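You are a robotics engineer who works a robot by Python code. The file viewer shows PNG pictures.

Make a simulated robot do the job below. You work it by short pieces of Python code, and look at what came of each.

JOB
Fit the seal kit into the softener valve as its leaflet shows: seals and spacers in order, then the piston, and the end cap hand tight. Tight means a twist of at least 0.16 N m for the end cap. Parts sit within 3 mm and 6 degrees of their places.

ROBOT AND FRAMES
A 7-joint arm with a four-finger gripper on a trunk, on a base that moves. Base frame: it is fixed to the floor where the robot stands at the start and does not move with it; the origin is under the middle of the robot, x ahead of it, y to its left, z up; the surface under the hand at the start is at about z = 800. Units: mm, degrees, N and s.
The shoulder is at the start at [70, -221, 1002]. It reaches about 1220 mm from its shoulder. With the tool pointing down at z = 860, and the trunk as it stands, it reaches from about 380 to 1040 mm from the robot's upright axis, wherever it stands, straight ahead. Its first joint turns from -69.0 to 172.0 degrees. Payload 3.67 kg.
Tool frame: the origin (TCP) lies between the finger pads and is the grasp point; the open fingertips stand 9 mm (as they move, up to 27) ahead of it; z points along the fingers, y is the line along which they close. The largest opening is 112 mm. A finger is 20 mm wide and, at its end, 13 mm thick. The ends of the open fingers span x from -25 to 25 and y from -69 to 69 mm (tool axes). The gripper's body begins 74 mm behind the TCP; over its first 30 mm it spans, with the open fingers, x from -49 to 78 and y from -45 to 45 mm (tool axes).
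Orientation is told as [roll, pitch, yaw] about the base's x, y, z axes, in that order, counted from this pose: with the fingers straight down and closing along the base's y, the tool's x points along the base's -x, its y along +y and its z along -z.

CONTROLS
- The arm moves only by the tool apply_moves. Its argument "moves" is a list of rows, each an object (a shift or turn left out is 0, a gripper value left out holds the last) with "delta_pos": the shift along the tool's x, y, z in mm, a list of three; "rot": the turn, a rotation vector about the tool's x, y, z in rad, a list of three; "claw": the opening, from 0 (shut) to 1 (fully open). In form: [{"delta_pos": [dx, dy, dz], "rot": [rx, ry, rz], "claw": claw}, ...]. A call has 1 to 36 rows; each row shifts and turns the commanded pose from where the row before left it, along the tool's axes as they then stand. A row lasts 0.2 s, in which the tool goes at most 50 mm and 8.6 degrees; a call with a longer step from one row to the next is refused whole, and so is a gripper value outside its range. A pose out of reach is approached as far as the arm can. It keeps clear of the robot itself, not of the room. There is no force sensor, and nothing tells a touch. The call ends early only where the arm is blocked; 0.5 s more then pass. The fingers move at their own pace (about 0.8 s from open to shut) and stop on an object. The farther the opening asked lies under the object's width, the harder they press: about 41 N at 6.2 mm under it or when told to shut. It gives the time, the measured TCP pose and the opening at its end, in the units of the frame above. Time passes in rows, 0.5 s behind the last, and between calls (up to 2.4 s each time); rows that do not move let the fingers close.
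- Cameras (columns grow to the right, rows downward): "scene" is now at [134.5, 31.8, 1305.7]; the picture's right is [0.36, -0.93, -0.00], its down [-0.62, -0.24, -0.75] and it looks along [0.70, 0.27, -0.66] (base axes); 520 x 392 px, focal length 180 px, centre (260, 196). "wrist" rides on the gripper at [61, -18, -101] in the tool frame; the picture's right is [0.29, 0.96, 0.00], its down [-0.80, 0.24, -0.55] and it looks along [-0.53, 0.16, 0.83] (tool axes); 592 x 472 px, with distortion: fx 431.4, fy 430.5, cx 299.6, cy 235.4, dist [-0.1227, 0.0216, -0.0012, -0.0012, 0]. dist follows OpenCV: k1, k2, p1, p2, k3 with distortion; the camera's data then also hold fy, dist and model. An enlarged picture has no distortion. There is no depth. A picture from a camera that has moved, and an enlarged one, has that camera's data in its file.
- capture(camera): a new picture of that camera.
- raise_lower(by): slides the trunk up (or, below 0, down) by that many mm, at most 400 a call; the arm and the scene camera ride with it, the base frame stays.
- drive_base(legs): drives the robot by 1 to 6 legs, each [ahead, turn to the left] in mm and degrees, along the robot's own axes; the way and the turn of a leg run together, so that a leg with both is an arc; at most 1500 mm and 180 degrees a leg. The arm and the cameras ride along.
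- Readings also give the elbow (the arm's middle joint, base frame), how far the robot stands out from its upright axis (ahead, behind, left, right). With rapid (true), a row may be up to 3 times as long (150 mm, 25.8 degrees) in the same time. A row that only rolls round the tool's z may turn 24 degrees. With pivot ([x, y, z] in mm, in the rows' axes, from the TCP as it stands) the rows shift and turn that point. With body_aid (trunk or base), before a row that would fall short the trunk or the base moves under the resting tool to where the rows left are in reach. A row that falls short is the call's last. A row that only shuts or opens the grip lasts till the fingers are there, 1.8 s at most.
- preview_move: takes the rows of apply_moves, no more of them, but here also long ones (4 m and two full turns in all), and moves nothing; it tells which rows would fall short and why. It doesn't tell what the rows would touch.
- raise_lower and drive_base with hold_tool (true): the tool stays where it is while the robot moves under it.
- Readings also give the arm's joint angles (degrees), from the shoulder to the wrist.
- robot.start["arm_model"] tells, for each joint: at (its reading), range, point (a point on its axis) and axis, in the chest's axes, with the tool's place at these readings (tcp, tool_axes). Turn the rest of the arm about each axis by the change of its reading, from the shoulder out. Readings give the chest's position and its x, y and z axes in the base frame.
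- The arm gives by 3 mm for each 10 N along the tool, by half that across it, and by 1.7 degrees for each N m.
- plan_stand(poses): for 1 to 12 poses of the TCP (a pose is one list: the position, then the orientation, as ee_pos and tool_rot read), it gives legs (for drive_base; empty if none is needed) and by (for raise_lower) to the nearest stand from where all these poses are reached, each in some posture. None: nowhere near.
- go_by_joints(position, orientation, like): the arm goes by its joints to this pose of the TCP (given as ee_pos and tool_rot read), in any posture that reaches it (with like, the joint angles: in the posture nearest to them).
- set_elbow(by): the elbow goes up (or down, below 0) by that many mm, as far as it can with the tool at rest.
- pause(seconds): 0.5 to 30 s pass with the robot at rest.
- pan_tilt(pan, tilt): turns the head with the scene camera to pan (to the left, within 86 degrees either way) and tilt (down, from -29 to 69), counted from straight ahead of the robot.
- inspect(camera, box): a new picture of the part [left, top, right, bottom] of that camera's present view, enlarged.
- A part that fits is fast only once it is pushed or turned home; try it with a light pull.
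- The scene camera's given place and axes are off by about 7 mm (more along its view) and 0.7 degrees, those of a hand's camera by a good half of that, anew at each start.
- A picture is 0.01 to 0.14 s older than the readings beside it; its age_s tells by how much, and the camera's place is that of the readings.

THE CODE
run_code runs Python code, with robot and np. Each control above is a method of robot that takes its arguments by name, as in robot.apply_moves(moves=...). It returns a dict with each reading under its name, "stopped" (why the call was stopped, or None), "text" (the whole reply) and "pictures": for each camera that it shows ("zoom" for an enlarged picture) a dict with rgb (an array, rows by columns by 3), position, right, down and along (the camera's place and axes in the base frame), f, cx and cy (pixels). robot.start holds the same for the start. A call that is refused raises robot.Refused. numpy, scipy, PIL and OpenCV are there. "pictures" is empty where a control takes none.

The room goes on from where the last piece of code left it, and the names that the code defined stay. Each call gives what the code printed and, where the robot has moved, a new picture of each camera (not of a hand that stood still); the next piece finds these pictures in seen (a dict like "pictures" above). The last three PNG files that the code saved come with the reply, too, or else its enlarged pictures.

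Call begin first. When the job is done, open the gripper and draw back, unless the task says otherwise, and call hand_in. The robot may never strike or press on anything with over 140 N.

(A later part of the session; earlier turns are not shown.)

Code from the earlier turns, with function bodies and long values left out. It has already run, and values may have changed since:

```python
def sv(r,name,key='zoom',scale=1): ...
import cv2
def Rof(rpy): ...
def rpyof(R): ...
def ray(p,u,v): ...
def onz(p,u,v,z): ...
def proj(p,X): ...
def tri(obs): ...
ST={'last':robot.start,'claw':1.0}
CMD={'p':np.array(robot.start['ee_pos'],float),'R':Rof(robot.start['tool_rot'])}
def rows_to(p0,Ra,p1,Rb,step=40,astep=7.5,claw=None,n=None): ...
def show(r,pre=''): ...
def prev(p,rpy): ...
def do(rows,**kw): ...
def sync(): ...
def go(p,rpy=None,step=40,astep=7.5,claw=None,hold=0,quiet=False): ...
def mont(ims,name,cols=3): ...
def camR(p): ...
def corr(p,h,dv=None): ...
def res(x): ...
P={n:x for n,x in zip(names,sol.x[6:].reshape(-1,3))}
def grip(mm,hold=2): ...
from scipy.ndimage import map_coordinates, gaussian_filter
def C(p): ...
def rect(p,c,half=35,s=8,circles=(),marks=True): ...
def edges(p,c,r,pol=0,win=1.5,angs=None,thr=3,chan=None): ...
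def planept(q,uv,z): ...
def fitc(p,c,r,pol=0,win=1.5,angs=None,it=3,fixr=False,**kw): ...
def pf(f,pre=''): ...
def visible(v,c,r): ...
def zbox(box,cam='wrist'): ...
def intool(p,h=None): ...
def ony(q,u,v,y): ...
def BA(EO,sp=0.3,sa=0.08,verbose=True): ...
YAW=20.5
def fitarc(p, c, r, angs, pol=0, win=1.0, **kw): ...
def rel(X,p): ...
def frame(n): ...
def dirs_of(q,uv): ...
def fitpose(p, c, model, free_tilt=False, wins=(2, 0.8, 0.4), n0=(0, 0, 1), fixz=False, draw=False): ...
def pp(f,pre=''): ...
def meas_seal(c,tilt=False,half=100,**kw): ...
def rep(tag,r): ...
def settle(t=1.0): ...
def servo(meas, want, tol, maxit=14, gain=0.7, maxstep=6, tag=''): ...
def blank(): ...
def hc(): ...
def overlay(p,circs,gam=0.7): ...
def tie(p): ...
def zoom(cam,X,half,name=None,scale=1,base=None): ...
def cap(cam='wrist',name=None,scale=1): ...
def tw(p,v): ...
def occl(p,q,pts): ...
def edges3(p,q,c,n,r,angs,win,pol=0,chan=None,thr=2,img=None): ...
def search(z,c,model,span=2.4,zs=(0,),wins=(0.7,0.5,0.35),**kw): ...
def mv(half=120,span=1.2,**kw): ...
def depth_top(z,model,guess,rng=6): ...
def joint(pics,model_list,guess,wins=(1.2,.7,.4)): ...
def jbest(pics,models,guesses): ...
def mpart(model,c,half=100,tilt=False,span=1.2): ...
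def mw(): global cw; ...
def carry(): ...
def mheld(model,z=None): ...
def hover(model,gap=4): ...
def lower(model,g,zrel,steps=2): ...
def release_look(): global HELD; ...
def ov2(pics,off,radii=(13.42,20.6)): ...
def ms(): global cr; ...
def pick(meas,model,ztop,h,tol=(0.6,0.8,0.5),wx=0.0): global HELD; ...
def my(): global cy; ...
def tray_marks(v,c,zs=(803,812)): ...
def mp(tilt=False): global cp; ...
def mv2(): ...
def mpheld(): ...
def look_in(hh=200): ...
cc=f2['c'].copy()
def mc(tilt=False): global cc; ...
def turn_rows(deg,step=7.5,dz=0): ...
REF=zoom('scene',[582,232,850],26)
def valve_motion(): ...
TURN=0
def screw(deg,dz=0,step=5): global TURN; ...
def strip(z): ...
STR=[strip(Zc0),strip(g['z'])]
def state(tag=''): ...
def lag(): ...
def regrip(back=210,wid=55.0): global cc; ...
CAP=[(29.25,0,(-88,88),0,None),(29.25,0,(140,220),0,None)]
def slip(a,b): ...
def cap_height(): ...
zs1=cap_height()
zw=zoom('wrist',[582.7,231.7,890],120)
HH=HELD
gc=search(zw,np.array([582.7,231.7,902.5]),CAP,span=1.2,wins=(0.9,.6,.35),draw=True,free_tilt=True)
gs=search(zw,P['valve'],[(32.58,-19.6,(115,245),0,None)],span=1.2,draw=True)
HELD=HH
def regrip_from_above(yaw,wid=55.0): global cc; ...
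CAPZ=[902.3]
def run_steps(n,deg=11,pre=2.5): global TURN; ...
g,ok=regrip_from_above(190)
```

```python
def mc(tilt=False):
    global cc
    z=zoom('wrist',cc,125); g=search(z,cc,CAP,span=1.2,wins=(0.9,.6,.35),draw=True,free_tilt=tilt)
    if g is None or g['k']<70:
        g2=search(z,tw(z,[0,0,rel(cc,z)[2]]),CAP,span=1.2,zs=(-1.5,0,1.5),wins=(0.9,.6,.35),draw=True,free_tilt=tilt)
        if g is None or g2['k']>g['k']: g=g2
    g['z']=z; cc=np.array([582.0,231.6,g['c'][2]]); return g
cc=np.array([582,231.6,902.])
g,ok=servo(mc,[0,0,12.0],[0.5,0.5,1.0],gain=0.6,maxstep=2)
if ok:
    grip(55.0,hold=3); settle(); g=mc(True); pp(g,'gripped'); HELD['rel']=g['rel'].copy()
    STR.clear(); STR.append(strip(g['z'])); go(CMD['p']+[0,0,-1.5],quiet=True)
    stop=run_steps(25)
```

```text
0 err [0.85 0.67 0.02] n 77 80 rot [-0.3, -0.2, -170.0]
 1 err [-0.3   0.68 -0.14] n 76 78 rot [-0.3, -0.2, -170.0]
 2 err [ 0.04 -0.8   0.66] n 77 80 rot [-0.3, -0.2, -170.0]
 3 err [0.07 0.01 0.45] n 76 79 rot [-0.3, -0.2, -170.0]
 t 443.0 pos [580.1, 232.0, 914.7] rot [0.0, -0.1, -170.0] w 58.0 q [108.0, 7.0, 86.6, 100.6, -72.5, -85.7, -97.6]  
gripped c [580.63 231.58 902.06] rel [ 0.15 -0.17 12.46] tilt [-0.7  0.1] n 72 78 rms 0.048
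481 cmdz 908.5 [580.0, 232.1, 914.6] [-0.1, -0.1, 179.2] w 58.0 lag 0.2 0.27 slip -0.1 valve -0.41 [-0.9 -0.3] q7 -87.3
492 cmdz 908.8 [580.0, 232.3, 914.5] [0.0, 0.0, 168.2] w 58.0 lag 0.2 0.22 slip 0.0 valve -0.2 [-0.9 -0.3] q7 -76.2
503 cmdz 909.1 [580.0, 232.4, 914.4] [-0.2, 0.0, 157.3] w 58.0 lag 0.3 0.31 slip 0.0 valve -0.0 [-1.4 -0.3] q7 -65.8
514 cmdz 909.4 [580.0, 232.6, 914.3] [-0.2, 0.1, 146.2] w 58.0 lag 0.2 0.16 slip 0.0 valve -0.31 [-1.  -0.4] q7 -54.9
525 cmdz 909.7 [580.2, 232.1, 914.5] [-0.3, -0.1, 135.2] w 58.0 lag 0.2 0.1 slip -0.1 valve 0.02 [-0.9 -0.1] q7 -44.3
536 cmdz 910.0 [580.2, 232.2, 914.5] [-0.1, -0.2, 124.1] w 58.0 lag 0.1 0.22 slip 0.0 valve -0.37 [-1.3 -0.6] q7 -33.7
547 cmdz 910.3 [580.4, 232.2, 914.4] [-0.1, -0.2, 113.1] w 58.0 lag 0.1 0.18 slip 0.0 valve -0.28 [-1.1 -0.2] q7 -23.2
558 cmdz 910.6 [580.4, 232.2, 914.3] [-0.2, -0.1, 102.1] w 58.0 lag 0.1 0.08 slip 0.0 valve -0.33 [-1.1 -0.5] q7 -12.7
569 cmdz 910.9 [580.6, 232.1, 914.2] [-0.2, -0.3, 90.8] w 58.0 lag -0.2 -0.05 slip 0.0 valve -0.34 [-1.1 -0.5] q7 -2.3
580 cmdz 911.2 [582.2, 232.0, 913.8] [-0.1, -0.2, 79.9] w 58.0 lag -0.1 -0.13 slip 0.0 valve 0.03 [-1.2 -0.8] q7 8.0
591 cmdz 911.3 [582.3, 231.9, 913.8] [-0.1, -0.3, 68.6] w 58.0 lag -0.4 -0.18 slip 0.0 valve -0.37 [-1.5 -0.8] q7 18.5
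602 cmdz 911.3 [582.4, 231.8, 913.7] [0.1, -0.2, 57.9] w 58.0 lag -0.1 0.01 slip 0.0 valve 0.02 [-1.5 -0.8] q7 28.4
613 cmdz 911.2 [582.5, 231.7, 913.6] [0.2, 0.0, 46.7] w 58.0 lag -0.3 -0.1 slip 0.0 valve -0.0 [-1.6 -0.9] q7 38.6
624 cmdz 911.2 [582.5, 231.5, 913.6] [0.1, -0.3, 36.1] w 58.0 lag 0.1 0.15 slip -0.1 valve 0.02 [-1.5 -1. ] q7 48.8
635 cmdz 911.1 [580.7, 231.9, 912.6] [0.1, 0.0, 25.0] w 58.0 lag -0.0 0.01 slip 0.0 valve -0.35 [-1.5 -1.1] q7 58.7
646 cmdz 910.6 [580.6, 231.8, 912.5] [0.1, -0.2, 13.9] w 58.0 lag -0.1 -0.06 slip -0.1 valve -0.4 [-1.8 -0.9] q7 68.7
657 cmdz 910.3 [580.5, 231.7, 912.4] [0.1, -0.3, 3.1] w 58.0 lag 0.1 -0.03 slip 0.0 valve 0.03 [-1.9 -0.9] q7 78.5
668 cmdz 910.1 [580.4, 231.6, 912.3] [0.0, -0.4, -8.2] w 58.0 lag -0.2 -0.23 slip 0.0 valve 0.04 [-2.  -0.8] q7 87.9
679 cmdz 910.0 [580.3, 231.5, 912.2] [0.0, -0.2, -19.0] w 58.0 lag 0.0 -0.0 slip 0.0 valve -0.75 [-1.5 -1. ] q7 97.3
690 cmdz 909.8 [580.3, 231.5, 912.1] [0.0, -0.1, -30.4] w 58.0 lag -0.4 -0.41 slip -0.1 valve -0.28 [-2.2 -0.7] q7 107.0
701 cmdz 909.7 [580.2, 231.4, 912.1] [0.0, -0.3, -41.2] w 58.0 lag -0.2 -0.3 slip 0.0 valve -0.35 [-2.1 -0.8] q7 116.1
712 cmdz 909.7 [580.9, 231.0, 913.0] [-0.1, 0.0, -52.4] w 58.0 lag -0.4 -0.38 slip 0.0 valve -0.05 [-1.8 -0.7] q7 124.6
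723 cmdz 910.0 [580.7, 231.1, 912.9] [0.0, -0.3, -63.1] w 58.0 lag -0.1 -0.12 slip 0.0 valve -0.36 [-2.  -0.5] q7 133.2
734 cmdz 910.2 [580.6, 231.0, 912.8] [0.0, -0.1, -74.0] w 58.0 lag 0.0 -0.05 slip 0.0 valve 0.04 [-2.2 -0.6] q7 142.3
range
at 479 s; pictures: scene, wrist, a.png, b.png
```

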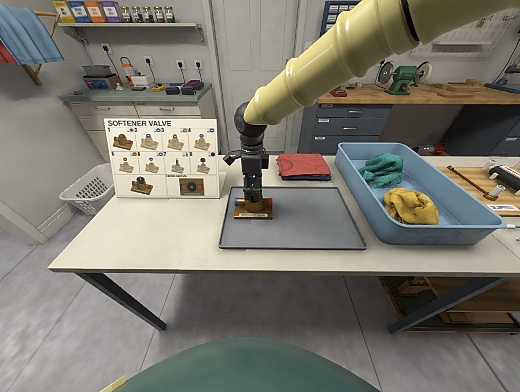

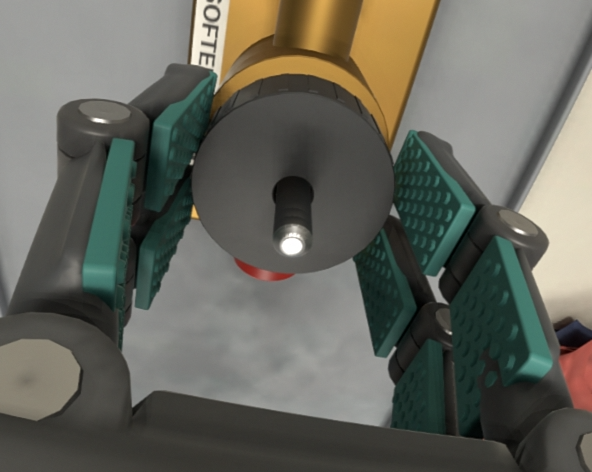

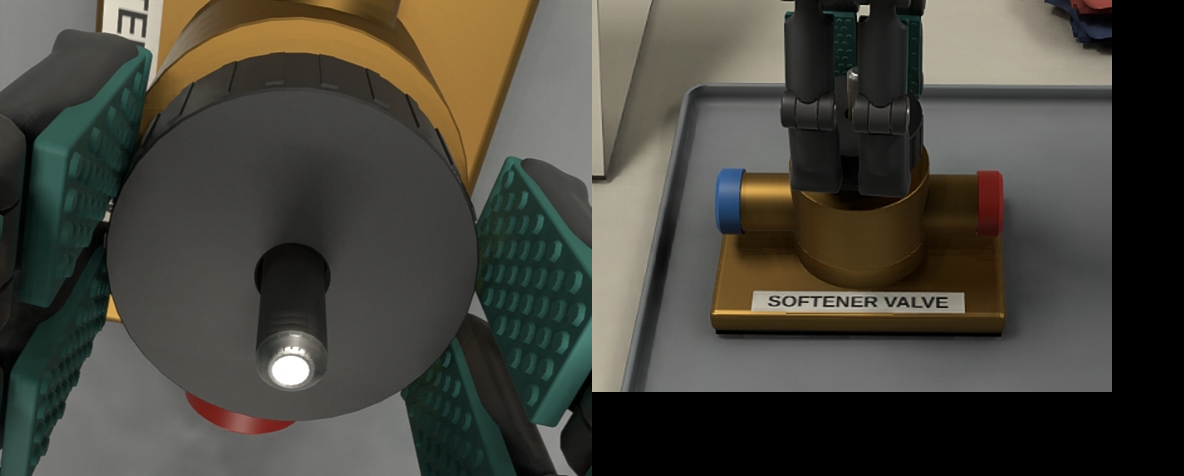

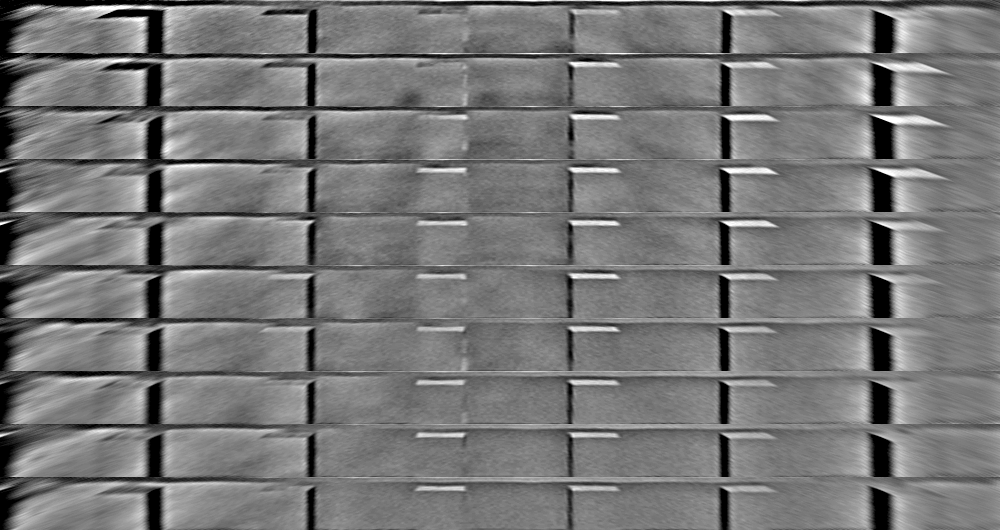

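```python
def let_go():
    go(CMD['p']+[0,0,2.0],quiet=True); grip(76,hold=2)
    cur=rpyof(CMD['R'])[2]; d=(20.5-cur+180)%360-180
    do(turn_rows(-d,7.5)); settle()
    return cap_height()
def bright(z,g=0.65): return np.clip(255*(z['rgb']/255.)**g,0,255).astype(np.uint8)
def regrip_at(yaw,wid=55.0):
    global cc
    cur=rpyof(CMD['R'])[2]; do(turn_rows(-((yaw-cur)%360),7.5)); settle()
    cc=np.array([581,231.3,ST['last']['ee_pos'][2]-13])
    g,ok=servo(mc,[0,0,12.0],[0.45,0.45,1.0],gain=0.6,maxstep=2)
    if ok:
        grip(wid,hold=3); settle(); g=mc(True); pp(g,'gripped'); HELD['rel']=g['rel'].copy()
        STR.clear(); STR.append(strip(g['z'])); go(CMD['p']+[0,0,-0.5],quiet=True)
    return ok
zs2=let_go()
lf=robot.inspect(camera='scene',box=[124,172,160,199])['pictures']['zoom']
mont([bright(zs1),bright(zs2),lf['rgb']],'c.png',3)
if regrip_at(190): stop=run_steps(25)
```

```text
t 480.1 pos [580.1, 231.7, 915.8] rot [0.0, -0.1, -74.0] w 76.1 q [141.3, -5.8, 52.5, 100.5, -33.4, -54.9, 142.2]  
 0 err [-1.45 -0.26  5.16] n 72 75 rot [-0.3, 0.0, -170.0]
 1 err [-0.15  0.42  3.17] n 77 81 rot [-0.3, 0.0, -170.0]
 2 err [ 0.01 -0.02  1.28] n 75 79 rot [-0.3, 0.0, -170.0]
 3 err [-0.16 -0.19  0.06] n 74 78 rot [-0.3, 0.0, -170.0]
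 t 498.0 pos [579.7, 230.8, 911.0] rot [0.1, 0.1, -170.0] w 57.8 q [107.7, 7.1, 87.0, 100.8, -73.1, -86.0, -97.3]  
gripped c [579.72 231.07 901.23] rel [-0.21  0.05 11.99] tilt [-0.6 -0.2] n 75 77 rms 0.047
745 cmdz 907.3 [579.6, 230.8, 910.9] [0.1, 0.2, 178.7] w 57.8 lag -0.3 -0.29 slip 0.0 valve -0.73 [-2.  -0.5] q7 -86.2
756 cmdz 907.6 [579.7, 230.9, 910.8] [0.2, 0.1, 168.0] w 57.8 lag 0.0 -0.12 slip 0.0 valve 0.04 [-2.2 -0.6] q7 -75.7
767 cmdz 907.9 [579.7, 231.0, 910.8] [0.1, 0.1, 157.0] w 57.8 lag 0.0 0.03 slip 0.0 valve -0.08 [-1.8 -0.7] q7 -65.1
778 cmdz 908.1 [579.8, 231.0, 910.7] [0.0, 0.0, 145.6] w 57.8 lag -0.4 -0.34 slip -0.1 valve -0.33 [-2.2 -0.5] q7 -54.2
789 cmdz 908.2 [579.8, 231.0, 910.6] [0.1, -0.1, 134.9] w 57.8 lag -0.1 -0.2 slip 0.0 valve -0.01 [-2.4 -0.7] q7 -43.7
800 cmdz 908.1 [579.8, 231.0, 910.6] [-0.1, -0.1, 124.1] w 57.8 lag 0.1 0.08 slip 0.0 valve -0.01 [-2.4 -0.8] q7 -33.4
811 cmdz 908.1 [579.8, 231.0, 910.5] [-0.1, -0.1, 112.8] w 57.8 lag -0.2 -0.17 slip -0.1 valve 0.0 [-2.4 -0.7] q7 -22.6
822 cmdz 908.1 [579.8, 230.9, 910.4] [-0.1, -0.2, 101.8] w 57.8 lag -0.2 -0.26 slip -0.1 valve 0.01 [-2.2 -0.7] q7 -12.0
833 cmdz 908.0 [579.8, 230.8, 910.3] [-0.1, -0.4, 91.1] w 57.8 lag 0.1 -0.05 slip 0.0 valve -1.61 [-1.4 -0.5] q7 -1.8
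tight?
at 512 s; pictures: scene, wrist, c.png, a.png, b.png
```

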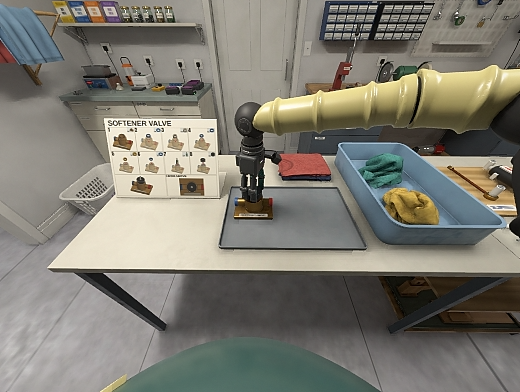

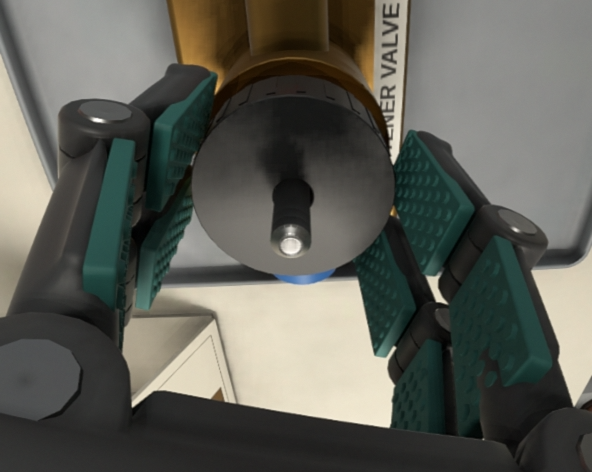

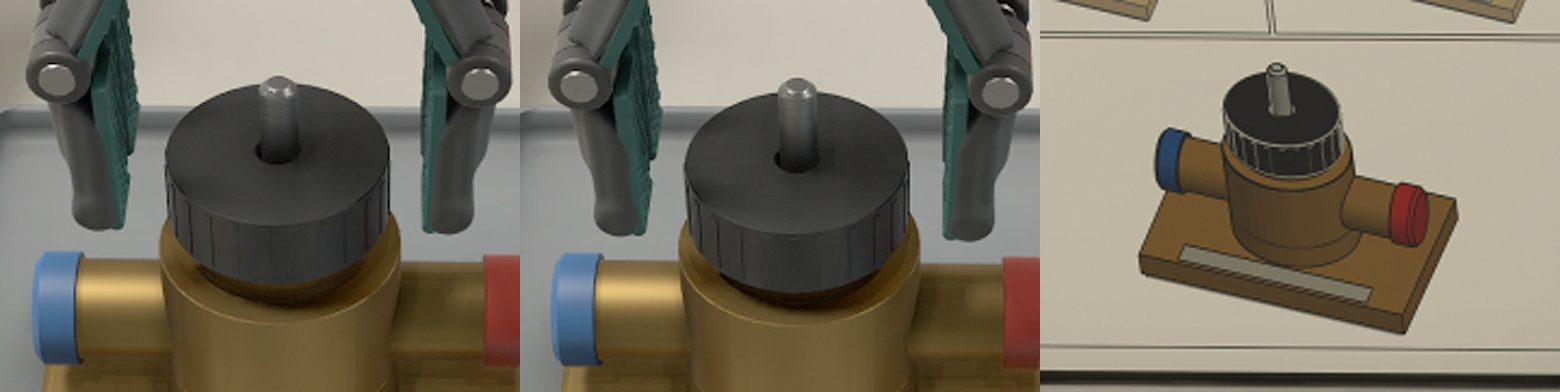

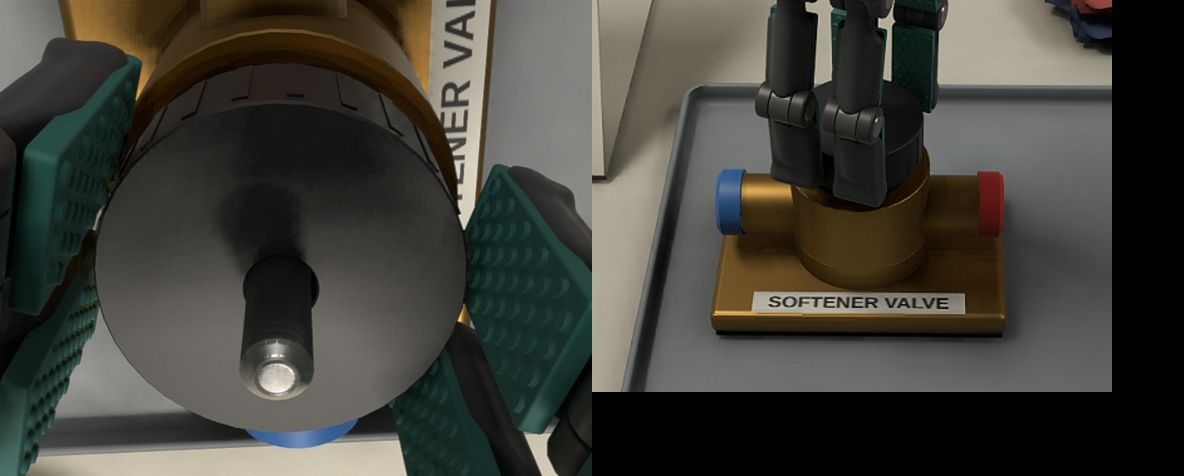

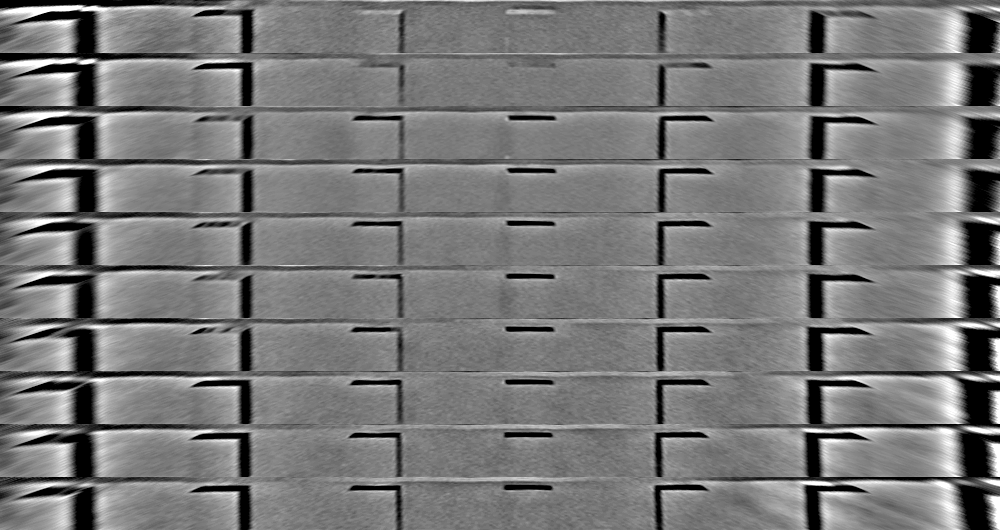

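```python
LC=np.r_[P['valve'][:2],817]+Rof([0,0,YAW])@[33,0,0]
def rect_y(p,c,hx=13,hy=58,s=5):
    Ry=Rof([0,0,YAW]); gx=np.arange(-hx,hx,1/s); gy=np.arange(hy,-hy,-1/s)
    pts=c+gx[:,None,None]*Ry[:,0]+gy[None,:,None]*Ry[:,1]
    uv=proj(p,pts.reshape(-1,3)).astype(np.float32).reshape(len(gx),len(gy),2)
    im=cv2.cvtColor(cv2.remap(p['rgb'],uv[...,0].copy(),uv[...,1].copy(),cv2.INTER_CUBIC),cv2.COLOR_RGB2GRAY).astype(np.float32)
    return (gaussian_filter(im,1.5)-gaussian_filter(im,14))
WARP=[np.eye(2,3,dtype=np.float32)]
def valve_motion():
    z=zoom('scene',[582,232,850],26)
    a=rect_y(REF,LC); b=rect_y(z,LC,hx=33,hy=78); best=None
    hh,ww=a.shape
    # coarse search over the turn, then ECC
    for ang in np.arange(-16,16.1,1.0):
        M=cv2.getRotationMatrix2D((b.shape[1]/2,b.shape[0]/2),ang,1); br=cv2.warpAffine(b,M,b.shape[::-1])
        m=cv2.matchTemplate(br,a,cv2.TM_CCOEFF_NORMED); _,mx,_,loc=cv2.minMaxLoc(m)
        if best is None or mx>best[0]: best=(mx,M,loc)
    Mi=cv2.invertAffineTransform(best[1]); W=(np.vstack([Mi,[0,0,1]])@np.array([[1,0,best[2][0]],[0,1,best[2][1]],[0,0,1.]]))[:2].astype(np.float32)
    cc_,W=cv2.findTransformECC(a,b,W,cv2.MOTION_EUCLIDEAN,(3,60,1e-6),None,1)
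    ang=np.degrees(np.arctan2(W[1,0],W[0,0])); ctr=W@[ww/2,hh/2-33*5,1]-[b.shape[1]/2,b.shape[0]/2-33*5]
    return round(float(ang),2),(ctr/5).round(1),z,round(cc_,2)   # + is clockwise from above
vm=valve_motion(); print(vm[0],vm[1],vm[3])
if abs(vm[0])<0.7: stop=run_steps(25)
```

```text
0.16 [-0.   2.4] 0.94
844 cmdz 907.9 [579.9, 230.7, 910.5] [0.1, -0.2, 79.6] w 57.8 lag -0.4 -0.42 slip -0.4 valve 0.12 [-0.1  2.5] q7 8.7
855 cmdz 907.9 [579.8, 230.6, 910.6] [-0.1, -0.1, 68.7] w 57.8 lag -0.3 -0.24 slip -0.4 valve 0.18 [-0.1  2.6] q7 19.2
866 cmdz 908.0 [579.8, 230.6, 910.5] [-0.2, -0.3, 57.8] w 57.8 lag -0.2 -0.16 slip 0.0 valve 0.14 [-0.   2.7] q7 29.3
877 cmdz 908.0 [579.9, 230.6, 910.4] [-0.1, -0.1, 46.7] w 57.8 lag -0.3 -0.3 slip 0.0 valve 0.19 [0.  2.6] q7 39.6
888 cmdz 908.0 [580.0, 230.6, 910.3] [0.0, -0.2, 35.5] w 57.8 lag -0.5 -0.45 slip -0.1 valve 0.14 [-0.1  2.5] q7 49.8
899 cmdz 907.9 [579.9, 230.5, 910.3] [-0.2, -0.2, 24.6] w 57.8 lag -0.4 -0.35 slip 0.0 valve 0.16 [-0.   2.6] q7 59.8
910 cmdz 907.8 [579.9, 230.5, 910.2] [-0.1, -0.2, 13.7] w 57.4 lag -0.3 -0.23 slip -0.1 valve 0.14 [-0.   2.7] q7 69.7
921 cmdz 907.8 [579.8, 230.4, 910.1] [-0.1, -0.2, 2.8] w 57.4 lag -0.2 -0.16 slip 0.0 valve 0.13 [0.  2.6] q7 79.0
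932 cmdz 907.7 [579.8, 230.3, 910.4] [-0.1, -0.1, -8.1] w 57.4 lag -0.1 -0.07 slip -0.3 valve 0.15 [0.  2.8] q7 88.8
943 cmdz 907.8 [579.8, 230.3, 910.3] [0.0, 0.0, -19.3] w 57.4 lag -0.3 -0.22 slip -0.1 valve 0.15 [0.  2.7] q7 98.3
954 cmdz 907.8 [579.7, 230.2, 910.2] [0.0, 0.2, -30.3] w 57.4 lag -0.3 -0.37 slip 0.0 valve 0.17 [0.1 2.8] q7 107.9
965 cmdz 907.7 [579.7, 230.2, 910.1] [0.1, 0.1, -41.4] w 57.4 lag -0.4 -0.44 slip -0.1 valve 0.15 [0.  2.9] q7 117.1
976 cmdz 907.7 [579.7, 230.3, 910.1] [-0.1, 0.1, -52.1] w 57.4 lag -0.1 -0.11 slip -0.2 valve 0.2 [-0.   2.9] q7 125.9
987 cmdz 907.6 [579.8, 230.2, 910.0] [-0.2, 0.2, -63.4] w 57.4 lag -0.4 -0.51 slip -0.1 valve 0.19 [-0.   2.7] q7 134.8
998 cmdz 907.6 [579.8, 230.3, 910.1] [-0.2, 0.1, -74.2] w 57.4 lag -0.2 -0.22 slip -0.2 valve 0.17 [-0.   2.8] q7 143.1
range
at 533 s; pictures: scene, wrist, a.png, b.png
```

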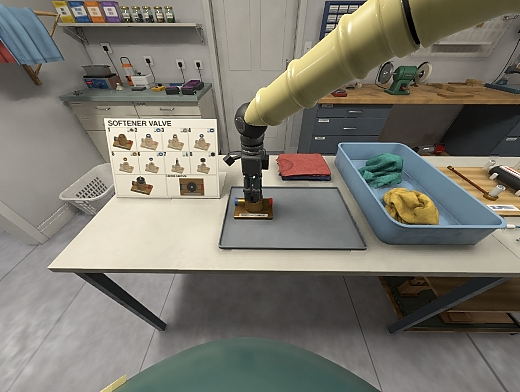

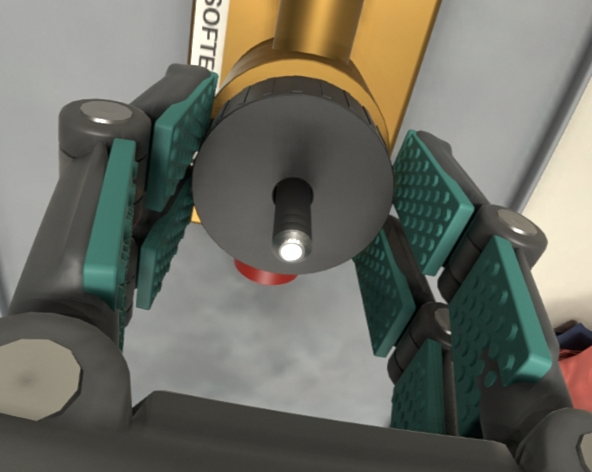

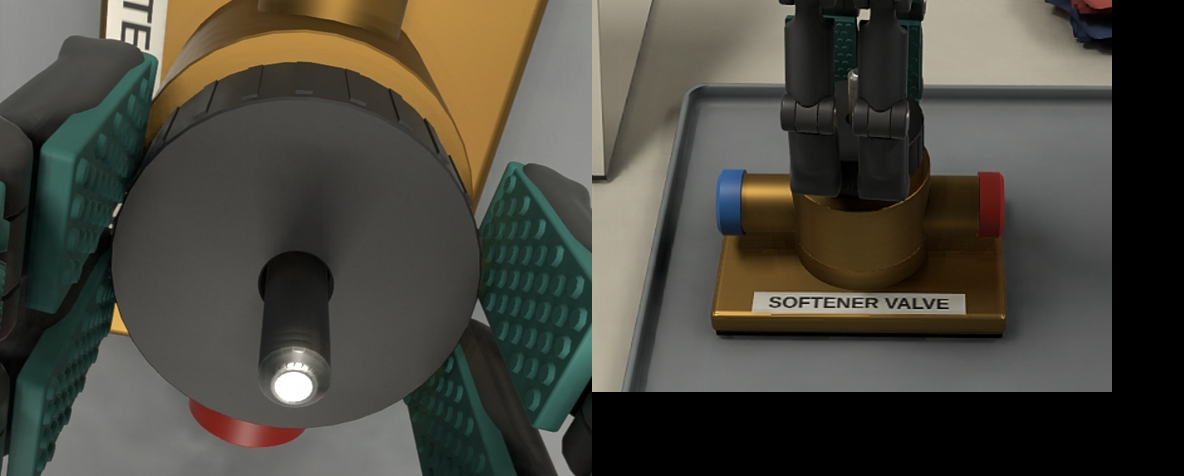

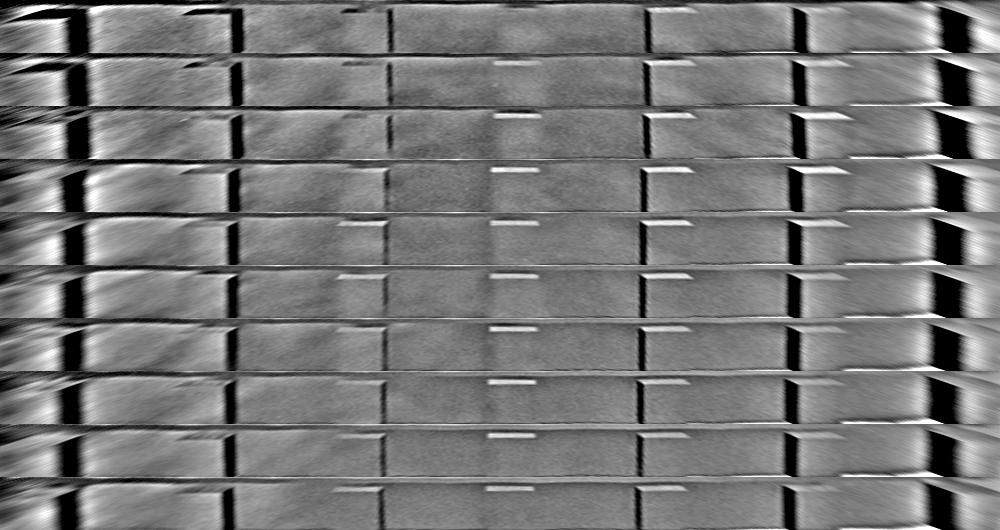

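```python
zs3=let_go()
mont([bright(zs1),bright(zs2),bright(zs3)],'c.png',3)
if regrip_at(190): stop=run_steps(25)
```

```text
t 535.1 pos [580.1, 232.2, 914.2] rot [0.1, 0.1, -74.3] w 75.7 q [140.7, -5.1, 53.2, 100.8, -34.6, -55.0, 143.4]  
 0 err [0.11 0.54 4.18] n 76 80 rot [-0.3, 0.0, -170.5]
 1 err [-0.45  0.23  3.4 ] n 75 79 rot [-0.3, 0.0, -170.5]
 2 err [-0.63  0.05  1.25] n 75 79 rot [-0.3, 0.0, -170.5]
 3 err [ 0.2  -0.33  0.98] n 78 80 rot [-0.3, 0.0, -170.5]
 t 552.6 pos [578.2, 231.1, 909.8] rot [-0.3, 0.0, -170.5] w 57.9 q [106.9, 7.2, 87.4, 101.0, -73.6, -86.2, -96.5]  
gripped c [579.83 230.43 897.24] rel [ 0.37  0.1  12.92] tilt [-0.5 -0.2] n 74 77 rms 0.047
1009 cmdz 904.6 [578.7, 232.2, 910.0] [-0.3, -0.1, 178.7] w 57.9 lag -0.3 -0.33 slip 0.0 valve 0.23 [-0.   2.8] q7 -86.1
1020 cmdz 904.9 [578.8, 232.3, 909.9] [-0.2, -0.1, 167.7] w 57.9 lag -0.3 -0.24 slip 0.0 valve 0.21 [0.  2.7] q7 -75.4
1031 cmdz 905.2 [578.9, 232.4, 909.8] [-0.1, -0.2, 156.7] w 57.9 lag -0.3 -0.3 slip 0.0 valve 0.22 [0.  2.8] q7 -64.7
1042 cmdz 905.5 [579.0, 232.6, 909.7] [-0.3, -0.1, 145.8] w 57.9 lag -0.2 -0.18 slip 0.1 valve 0.22 [0.1 2.8] q7 -54.0
1053 cmdz 905.8 [579.2, 232.5, 909.5] [-0.1, 0.0, 134.7] w 57.9 lag -0.3 -0.27 slip 0.0 valve 0.14 [0.1 2.7] q7 -43.3
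1064 cmdz 906.1 [579.4, 232.5, 909.5] [-0.2, -0.2, 123.7] w 57.9 lag -0.3 -0.22 slip 0.0 valve 0.24 [0.2 2.9] q7 -32.9
1075 cmdz 906.4 [579.5, 232.4, 909.4] [-0.1, -0.1, 113.1] w 57.9 lag 0.1 0.14 slip -0.3 valve 0.23 [0.2 2.9] q7 -22.6
1086 cmdz 906.7 [580.5, 230.9, 910.6] [-0.2, 0.0, 101.6] w 57.9 lag -0.4 -0.24 slip -1.8 valve 0.26 [0.3 3. ] q7 -11.6
tight?
at 566 s; pictures: scene, wrist, c.png, a.png, b.png
```

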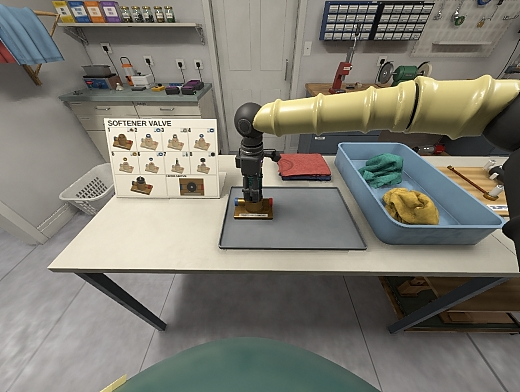

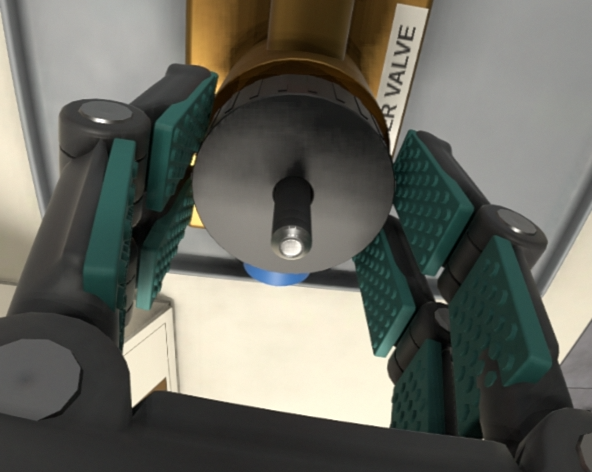

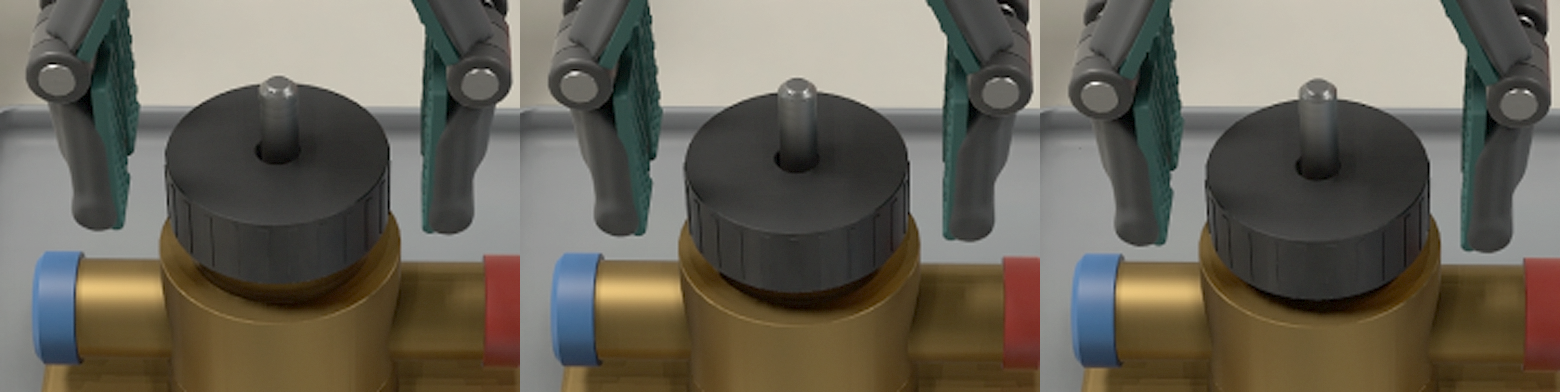

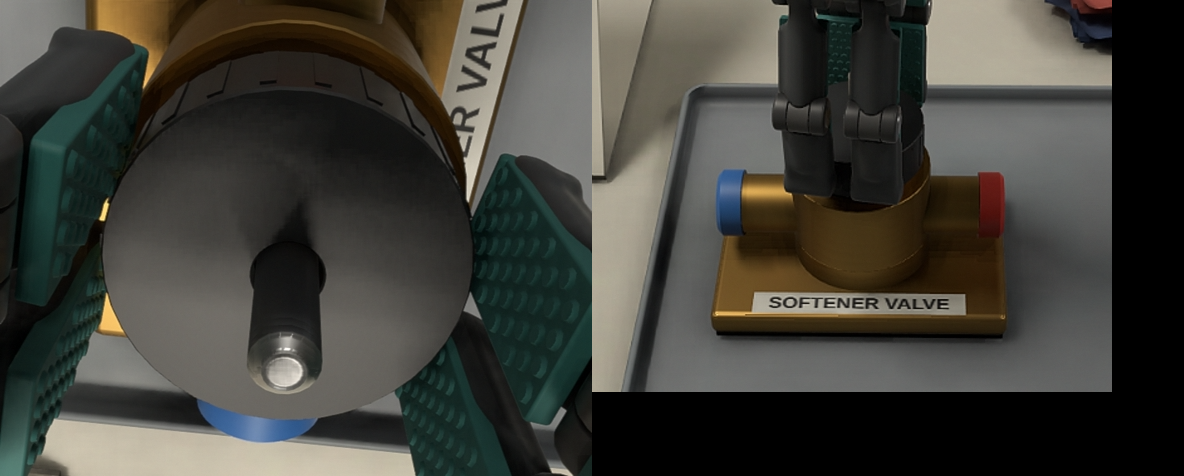

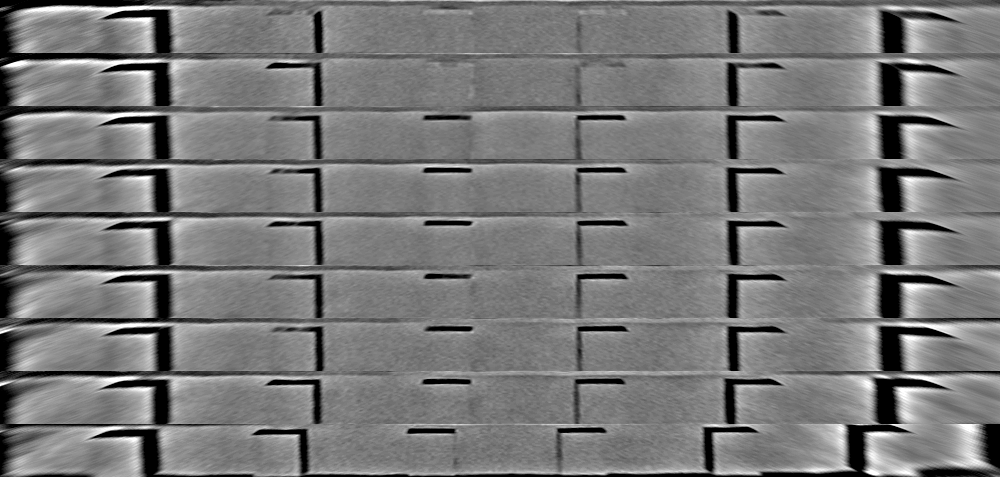

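```python
stop=run_steps(6,deg=6,pre=2.5)
```

```text
1092 cmdz 907.0 [580.3, 231.1, 910.3] [-0.1, 0.0, 96.1] w 57.9 lag 0.1 0.01 slip -5.8 valve 0.29 [0.3 2.9] q7 -6.5
tight?
at 567 s; pictures: scene, wrist, a.png, b.png
```

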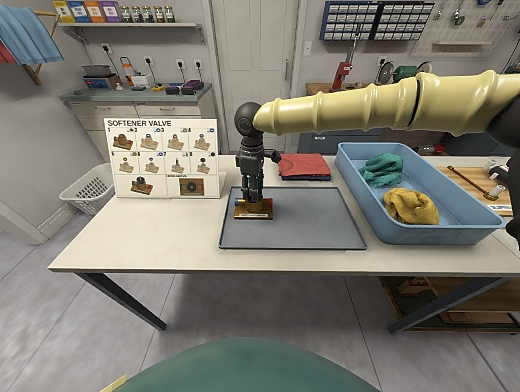

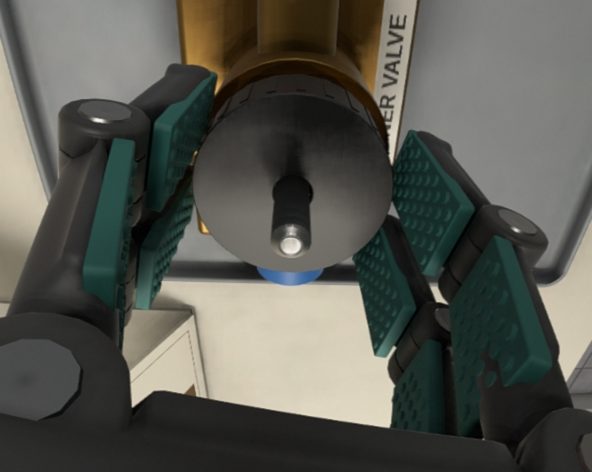

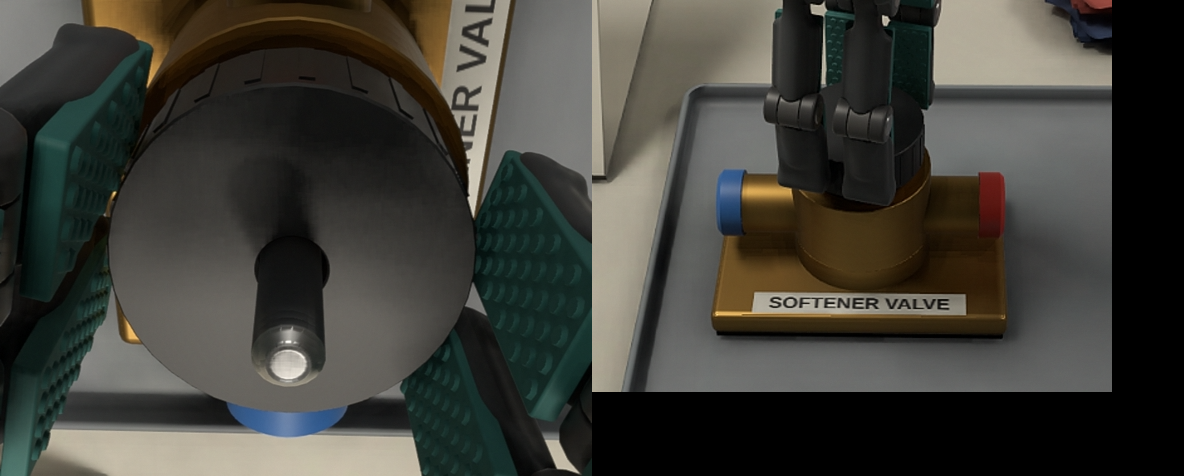

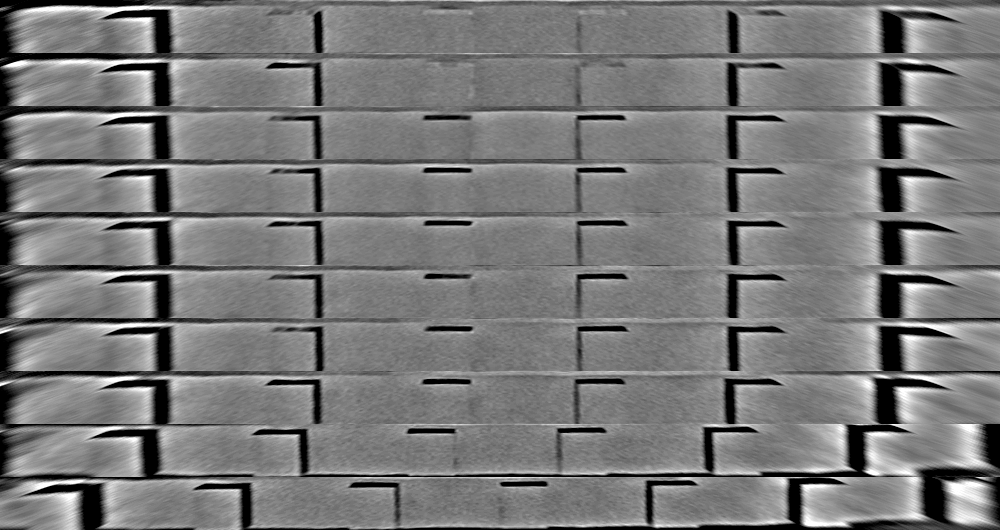

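```python
grip(51.5,hold=3); settle()
L=ST['last']; z=zoom('wrist',np.array(L['ee_pos'])+CMD['R']@[3,0,20],125)
h=search(z,tw(z,HELD['rel']),CAP,span=1.2,wins=(1.0,.6,.4)); pp(h); STR.clear(); STR.append(strip(z))
for k in range(4):
    stop=run_steps(1,deg=3,pre=2.5)
    vm=valve_motion()
    if abs(vm[0])>2.5: break
```

```text
t 568.2 pos [580.2, 231.0, 910.3] rot [0.0, 0.0, 96.1] w 57.9 q [115.7, 6.1, 78.5, 101.0, -66.0, -77.5, -6.4]  
 c [580.52 230.06 896.63] rel [-7.700e-01 -1.000e-02  1.484e+01] tilt [0. 0.] n 68 74 rms 0.058
1095 cmdz 907.3 [580.1, 231.0, 910.4] [-0.1, 0.0, 94.5] w 57.9 lag 1.5 1.43 slip -1.5 valve 0.34 [0.3 3.2] q7 -4.7
tight?
1098 cmdz 907.6 [579.3, 231.2, 911.9] [-0.2, 0.0, 91.5] w 57.9 lag 1.5 1.49 slip -0.9 valve 2.35 [0.3 4. ] q7 -2.0
tight?
1101 cmdz 907.9 [579.2, 231.4, 912.0] [-0.2, 0.1, 87.2] w 57.9 lag 0.2 0.15 slip -2.1 valve 5.03 [-0.5  3.5] q7 2.0
tight?
at 573 s; pictures: scene, wrist, a.png, b.png
```

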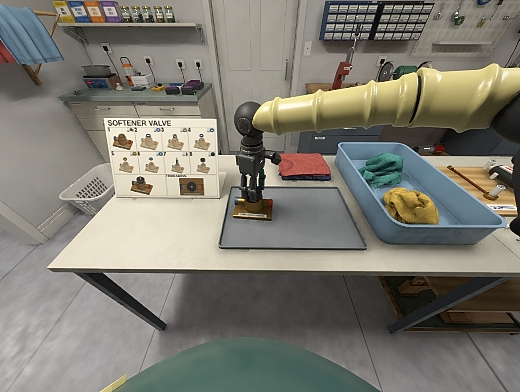

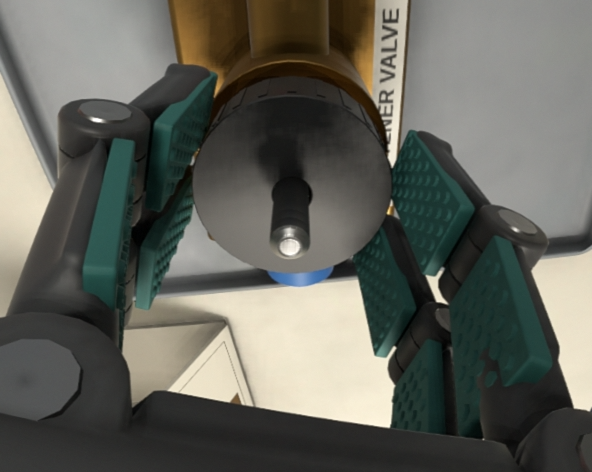

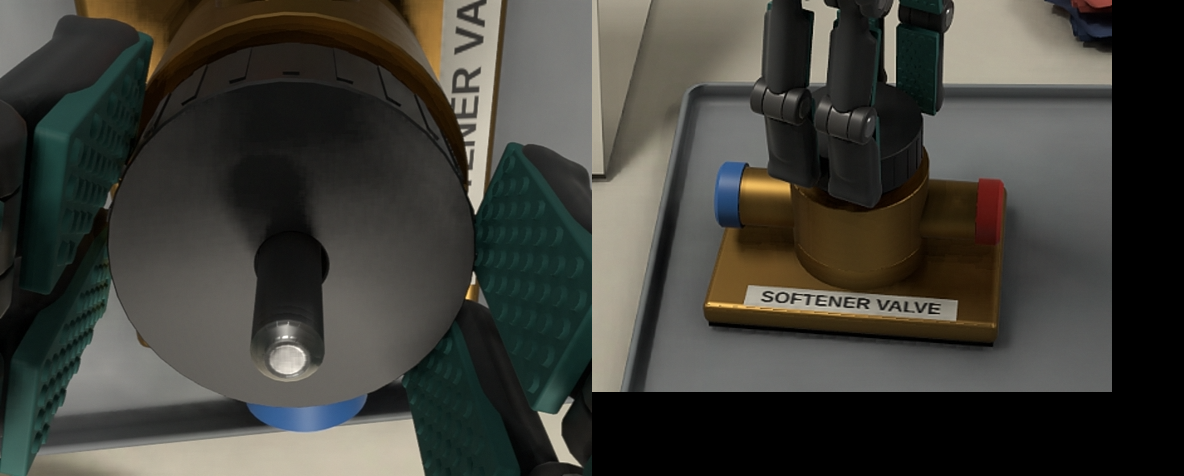

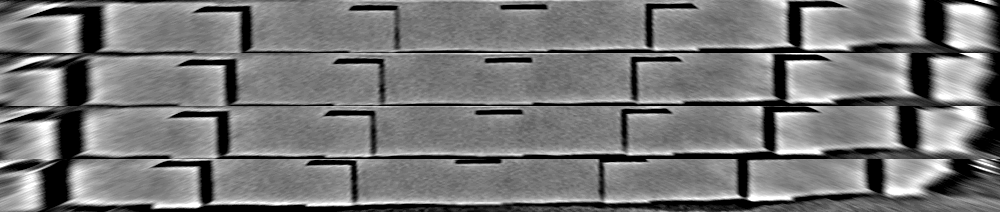

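```python
go(CMD['p']+[0,0,2.0],quiet=True); grip(80,hold=2)
go(CMD['p']+[0,0,70],step=12,quiet=True)
cur=rpyof(CMD['R'])[2]; do(turn_rows(cur-YAW,7.5)); grip(112,hold=0); settle()
HELD=None
zw=zoom('wrist',[580,231,897],80)
gc=search(zw,np.array([579.5,231,897.]),CAP,span=2.4,wins=(0.9,.6,.35),draw=True,free_tilt=True); pp(gc,'cap')
go(CMD['p']+[0,0,60],step=30,quiet=True); go([600,60,1100],[0,0,10],step=30,hold=1); settle(2)
zs4=cap_height(); vm=valve_motion(); print('valve turn, shift',vm[0],vm[1])
za=robot.inspect(camera='scene',box=[215,160,375,260])['pictures']['zoom']
mont([gc['im'],bright(zs4),za['rgb'],lf['rgb']],'a.png',2)
```

```text
t 574.5 pos [579.2, 230.0, 914.5] rot [-0.1, 0.1, 86.7] w 80.1 q [117.1, 5.9, 77.4, 100.9, -64.7, -76.7, 2.4]  
 t 579.1 pos [578.6, 230.9, 984.3] rot [0.0, 0.2, 20.3] w 112.1 q [129.3, 4.3, 71.6, 98.1, -51.3, -73.4, 61.0]  
cap c [579.54 230.86 897.96] rel [-1.06  0.16 87.48] tilt [0.9 0.9] n 82 85 rms 0.04
 t 583.1 pos [596.9, 59.8, 1105.3] rot [0.0, -0.2, 9.7] w 112.1 q [137.3, 22.1, 70.9, 103.2, -47.6, -83.2, 61.2]  
valve turn, shift 5.07 [-0.5  3.5]
at 585 s; pictures: scene, wrist, a.png
```

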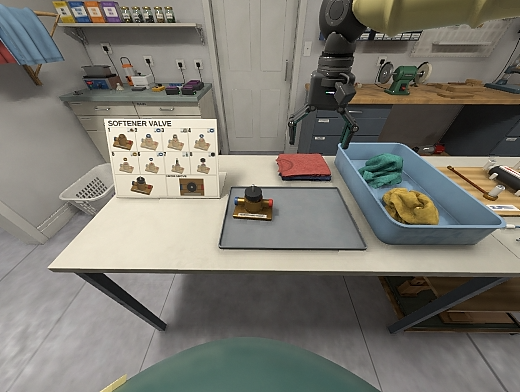

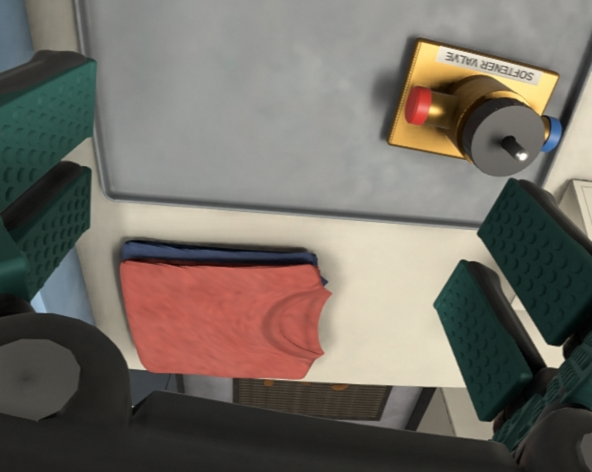

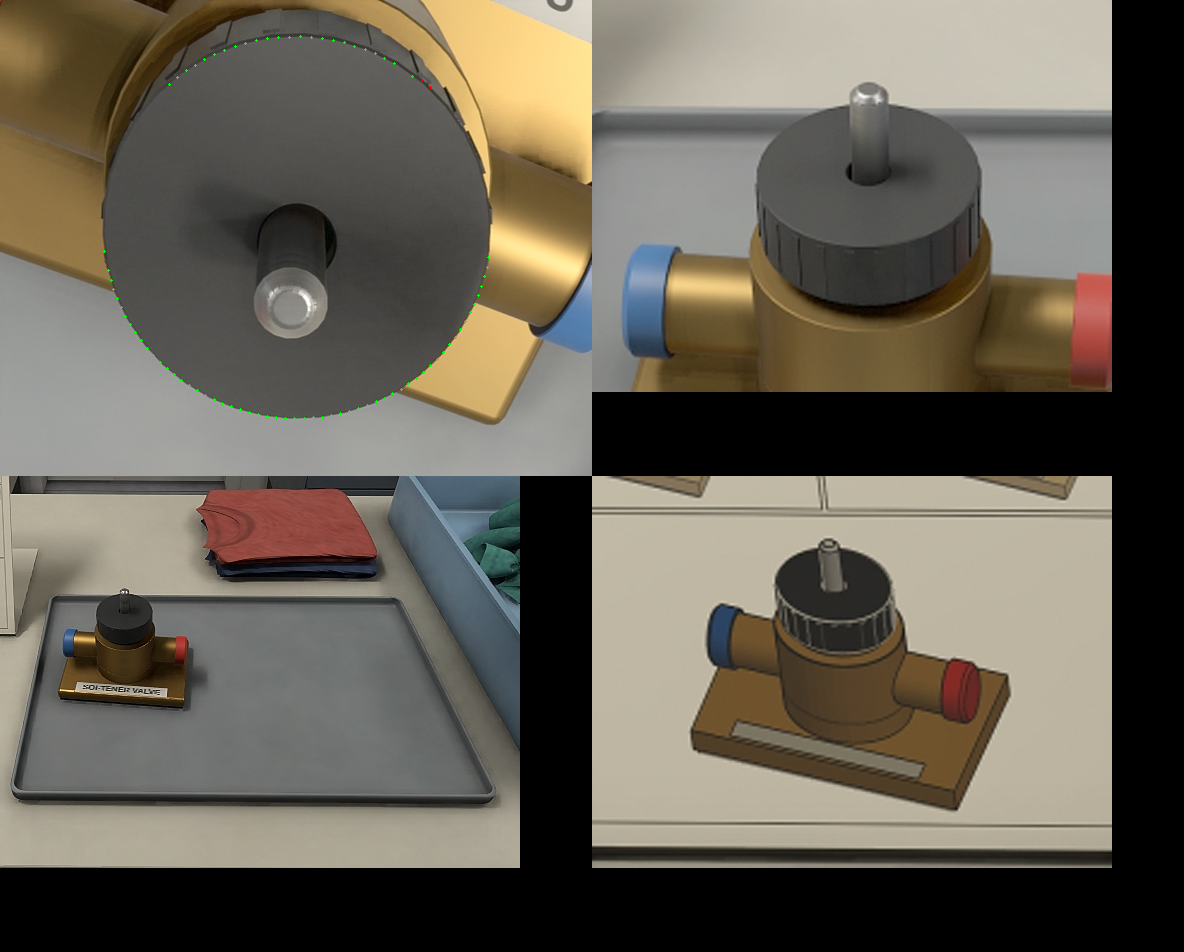

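Request:
hand_in()

```text
Handed in.
```

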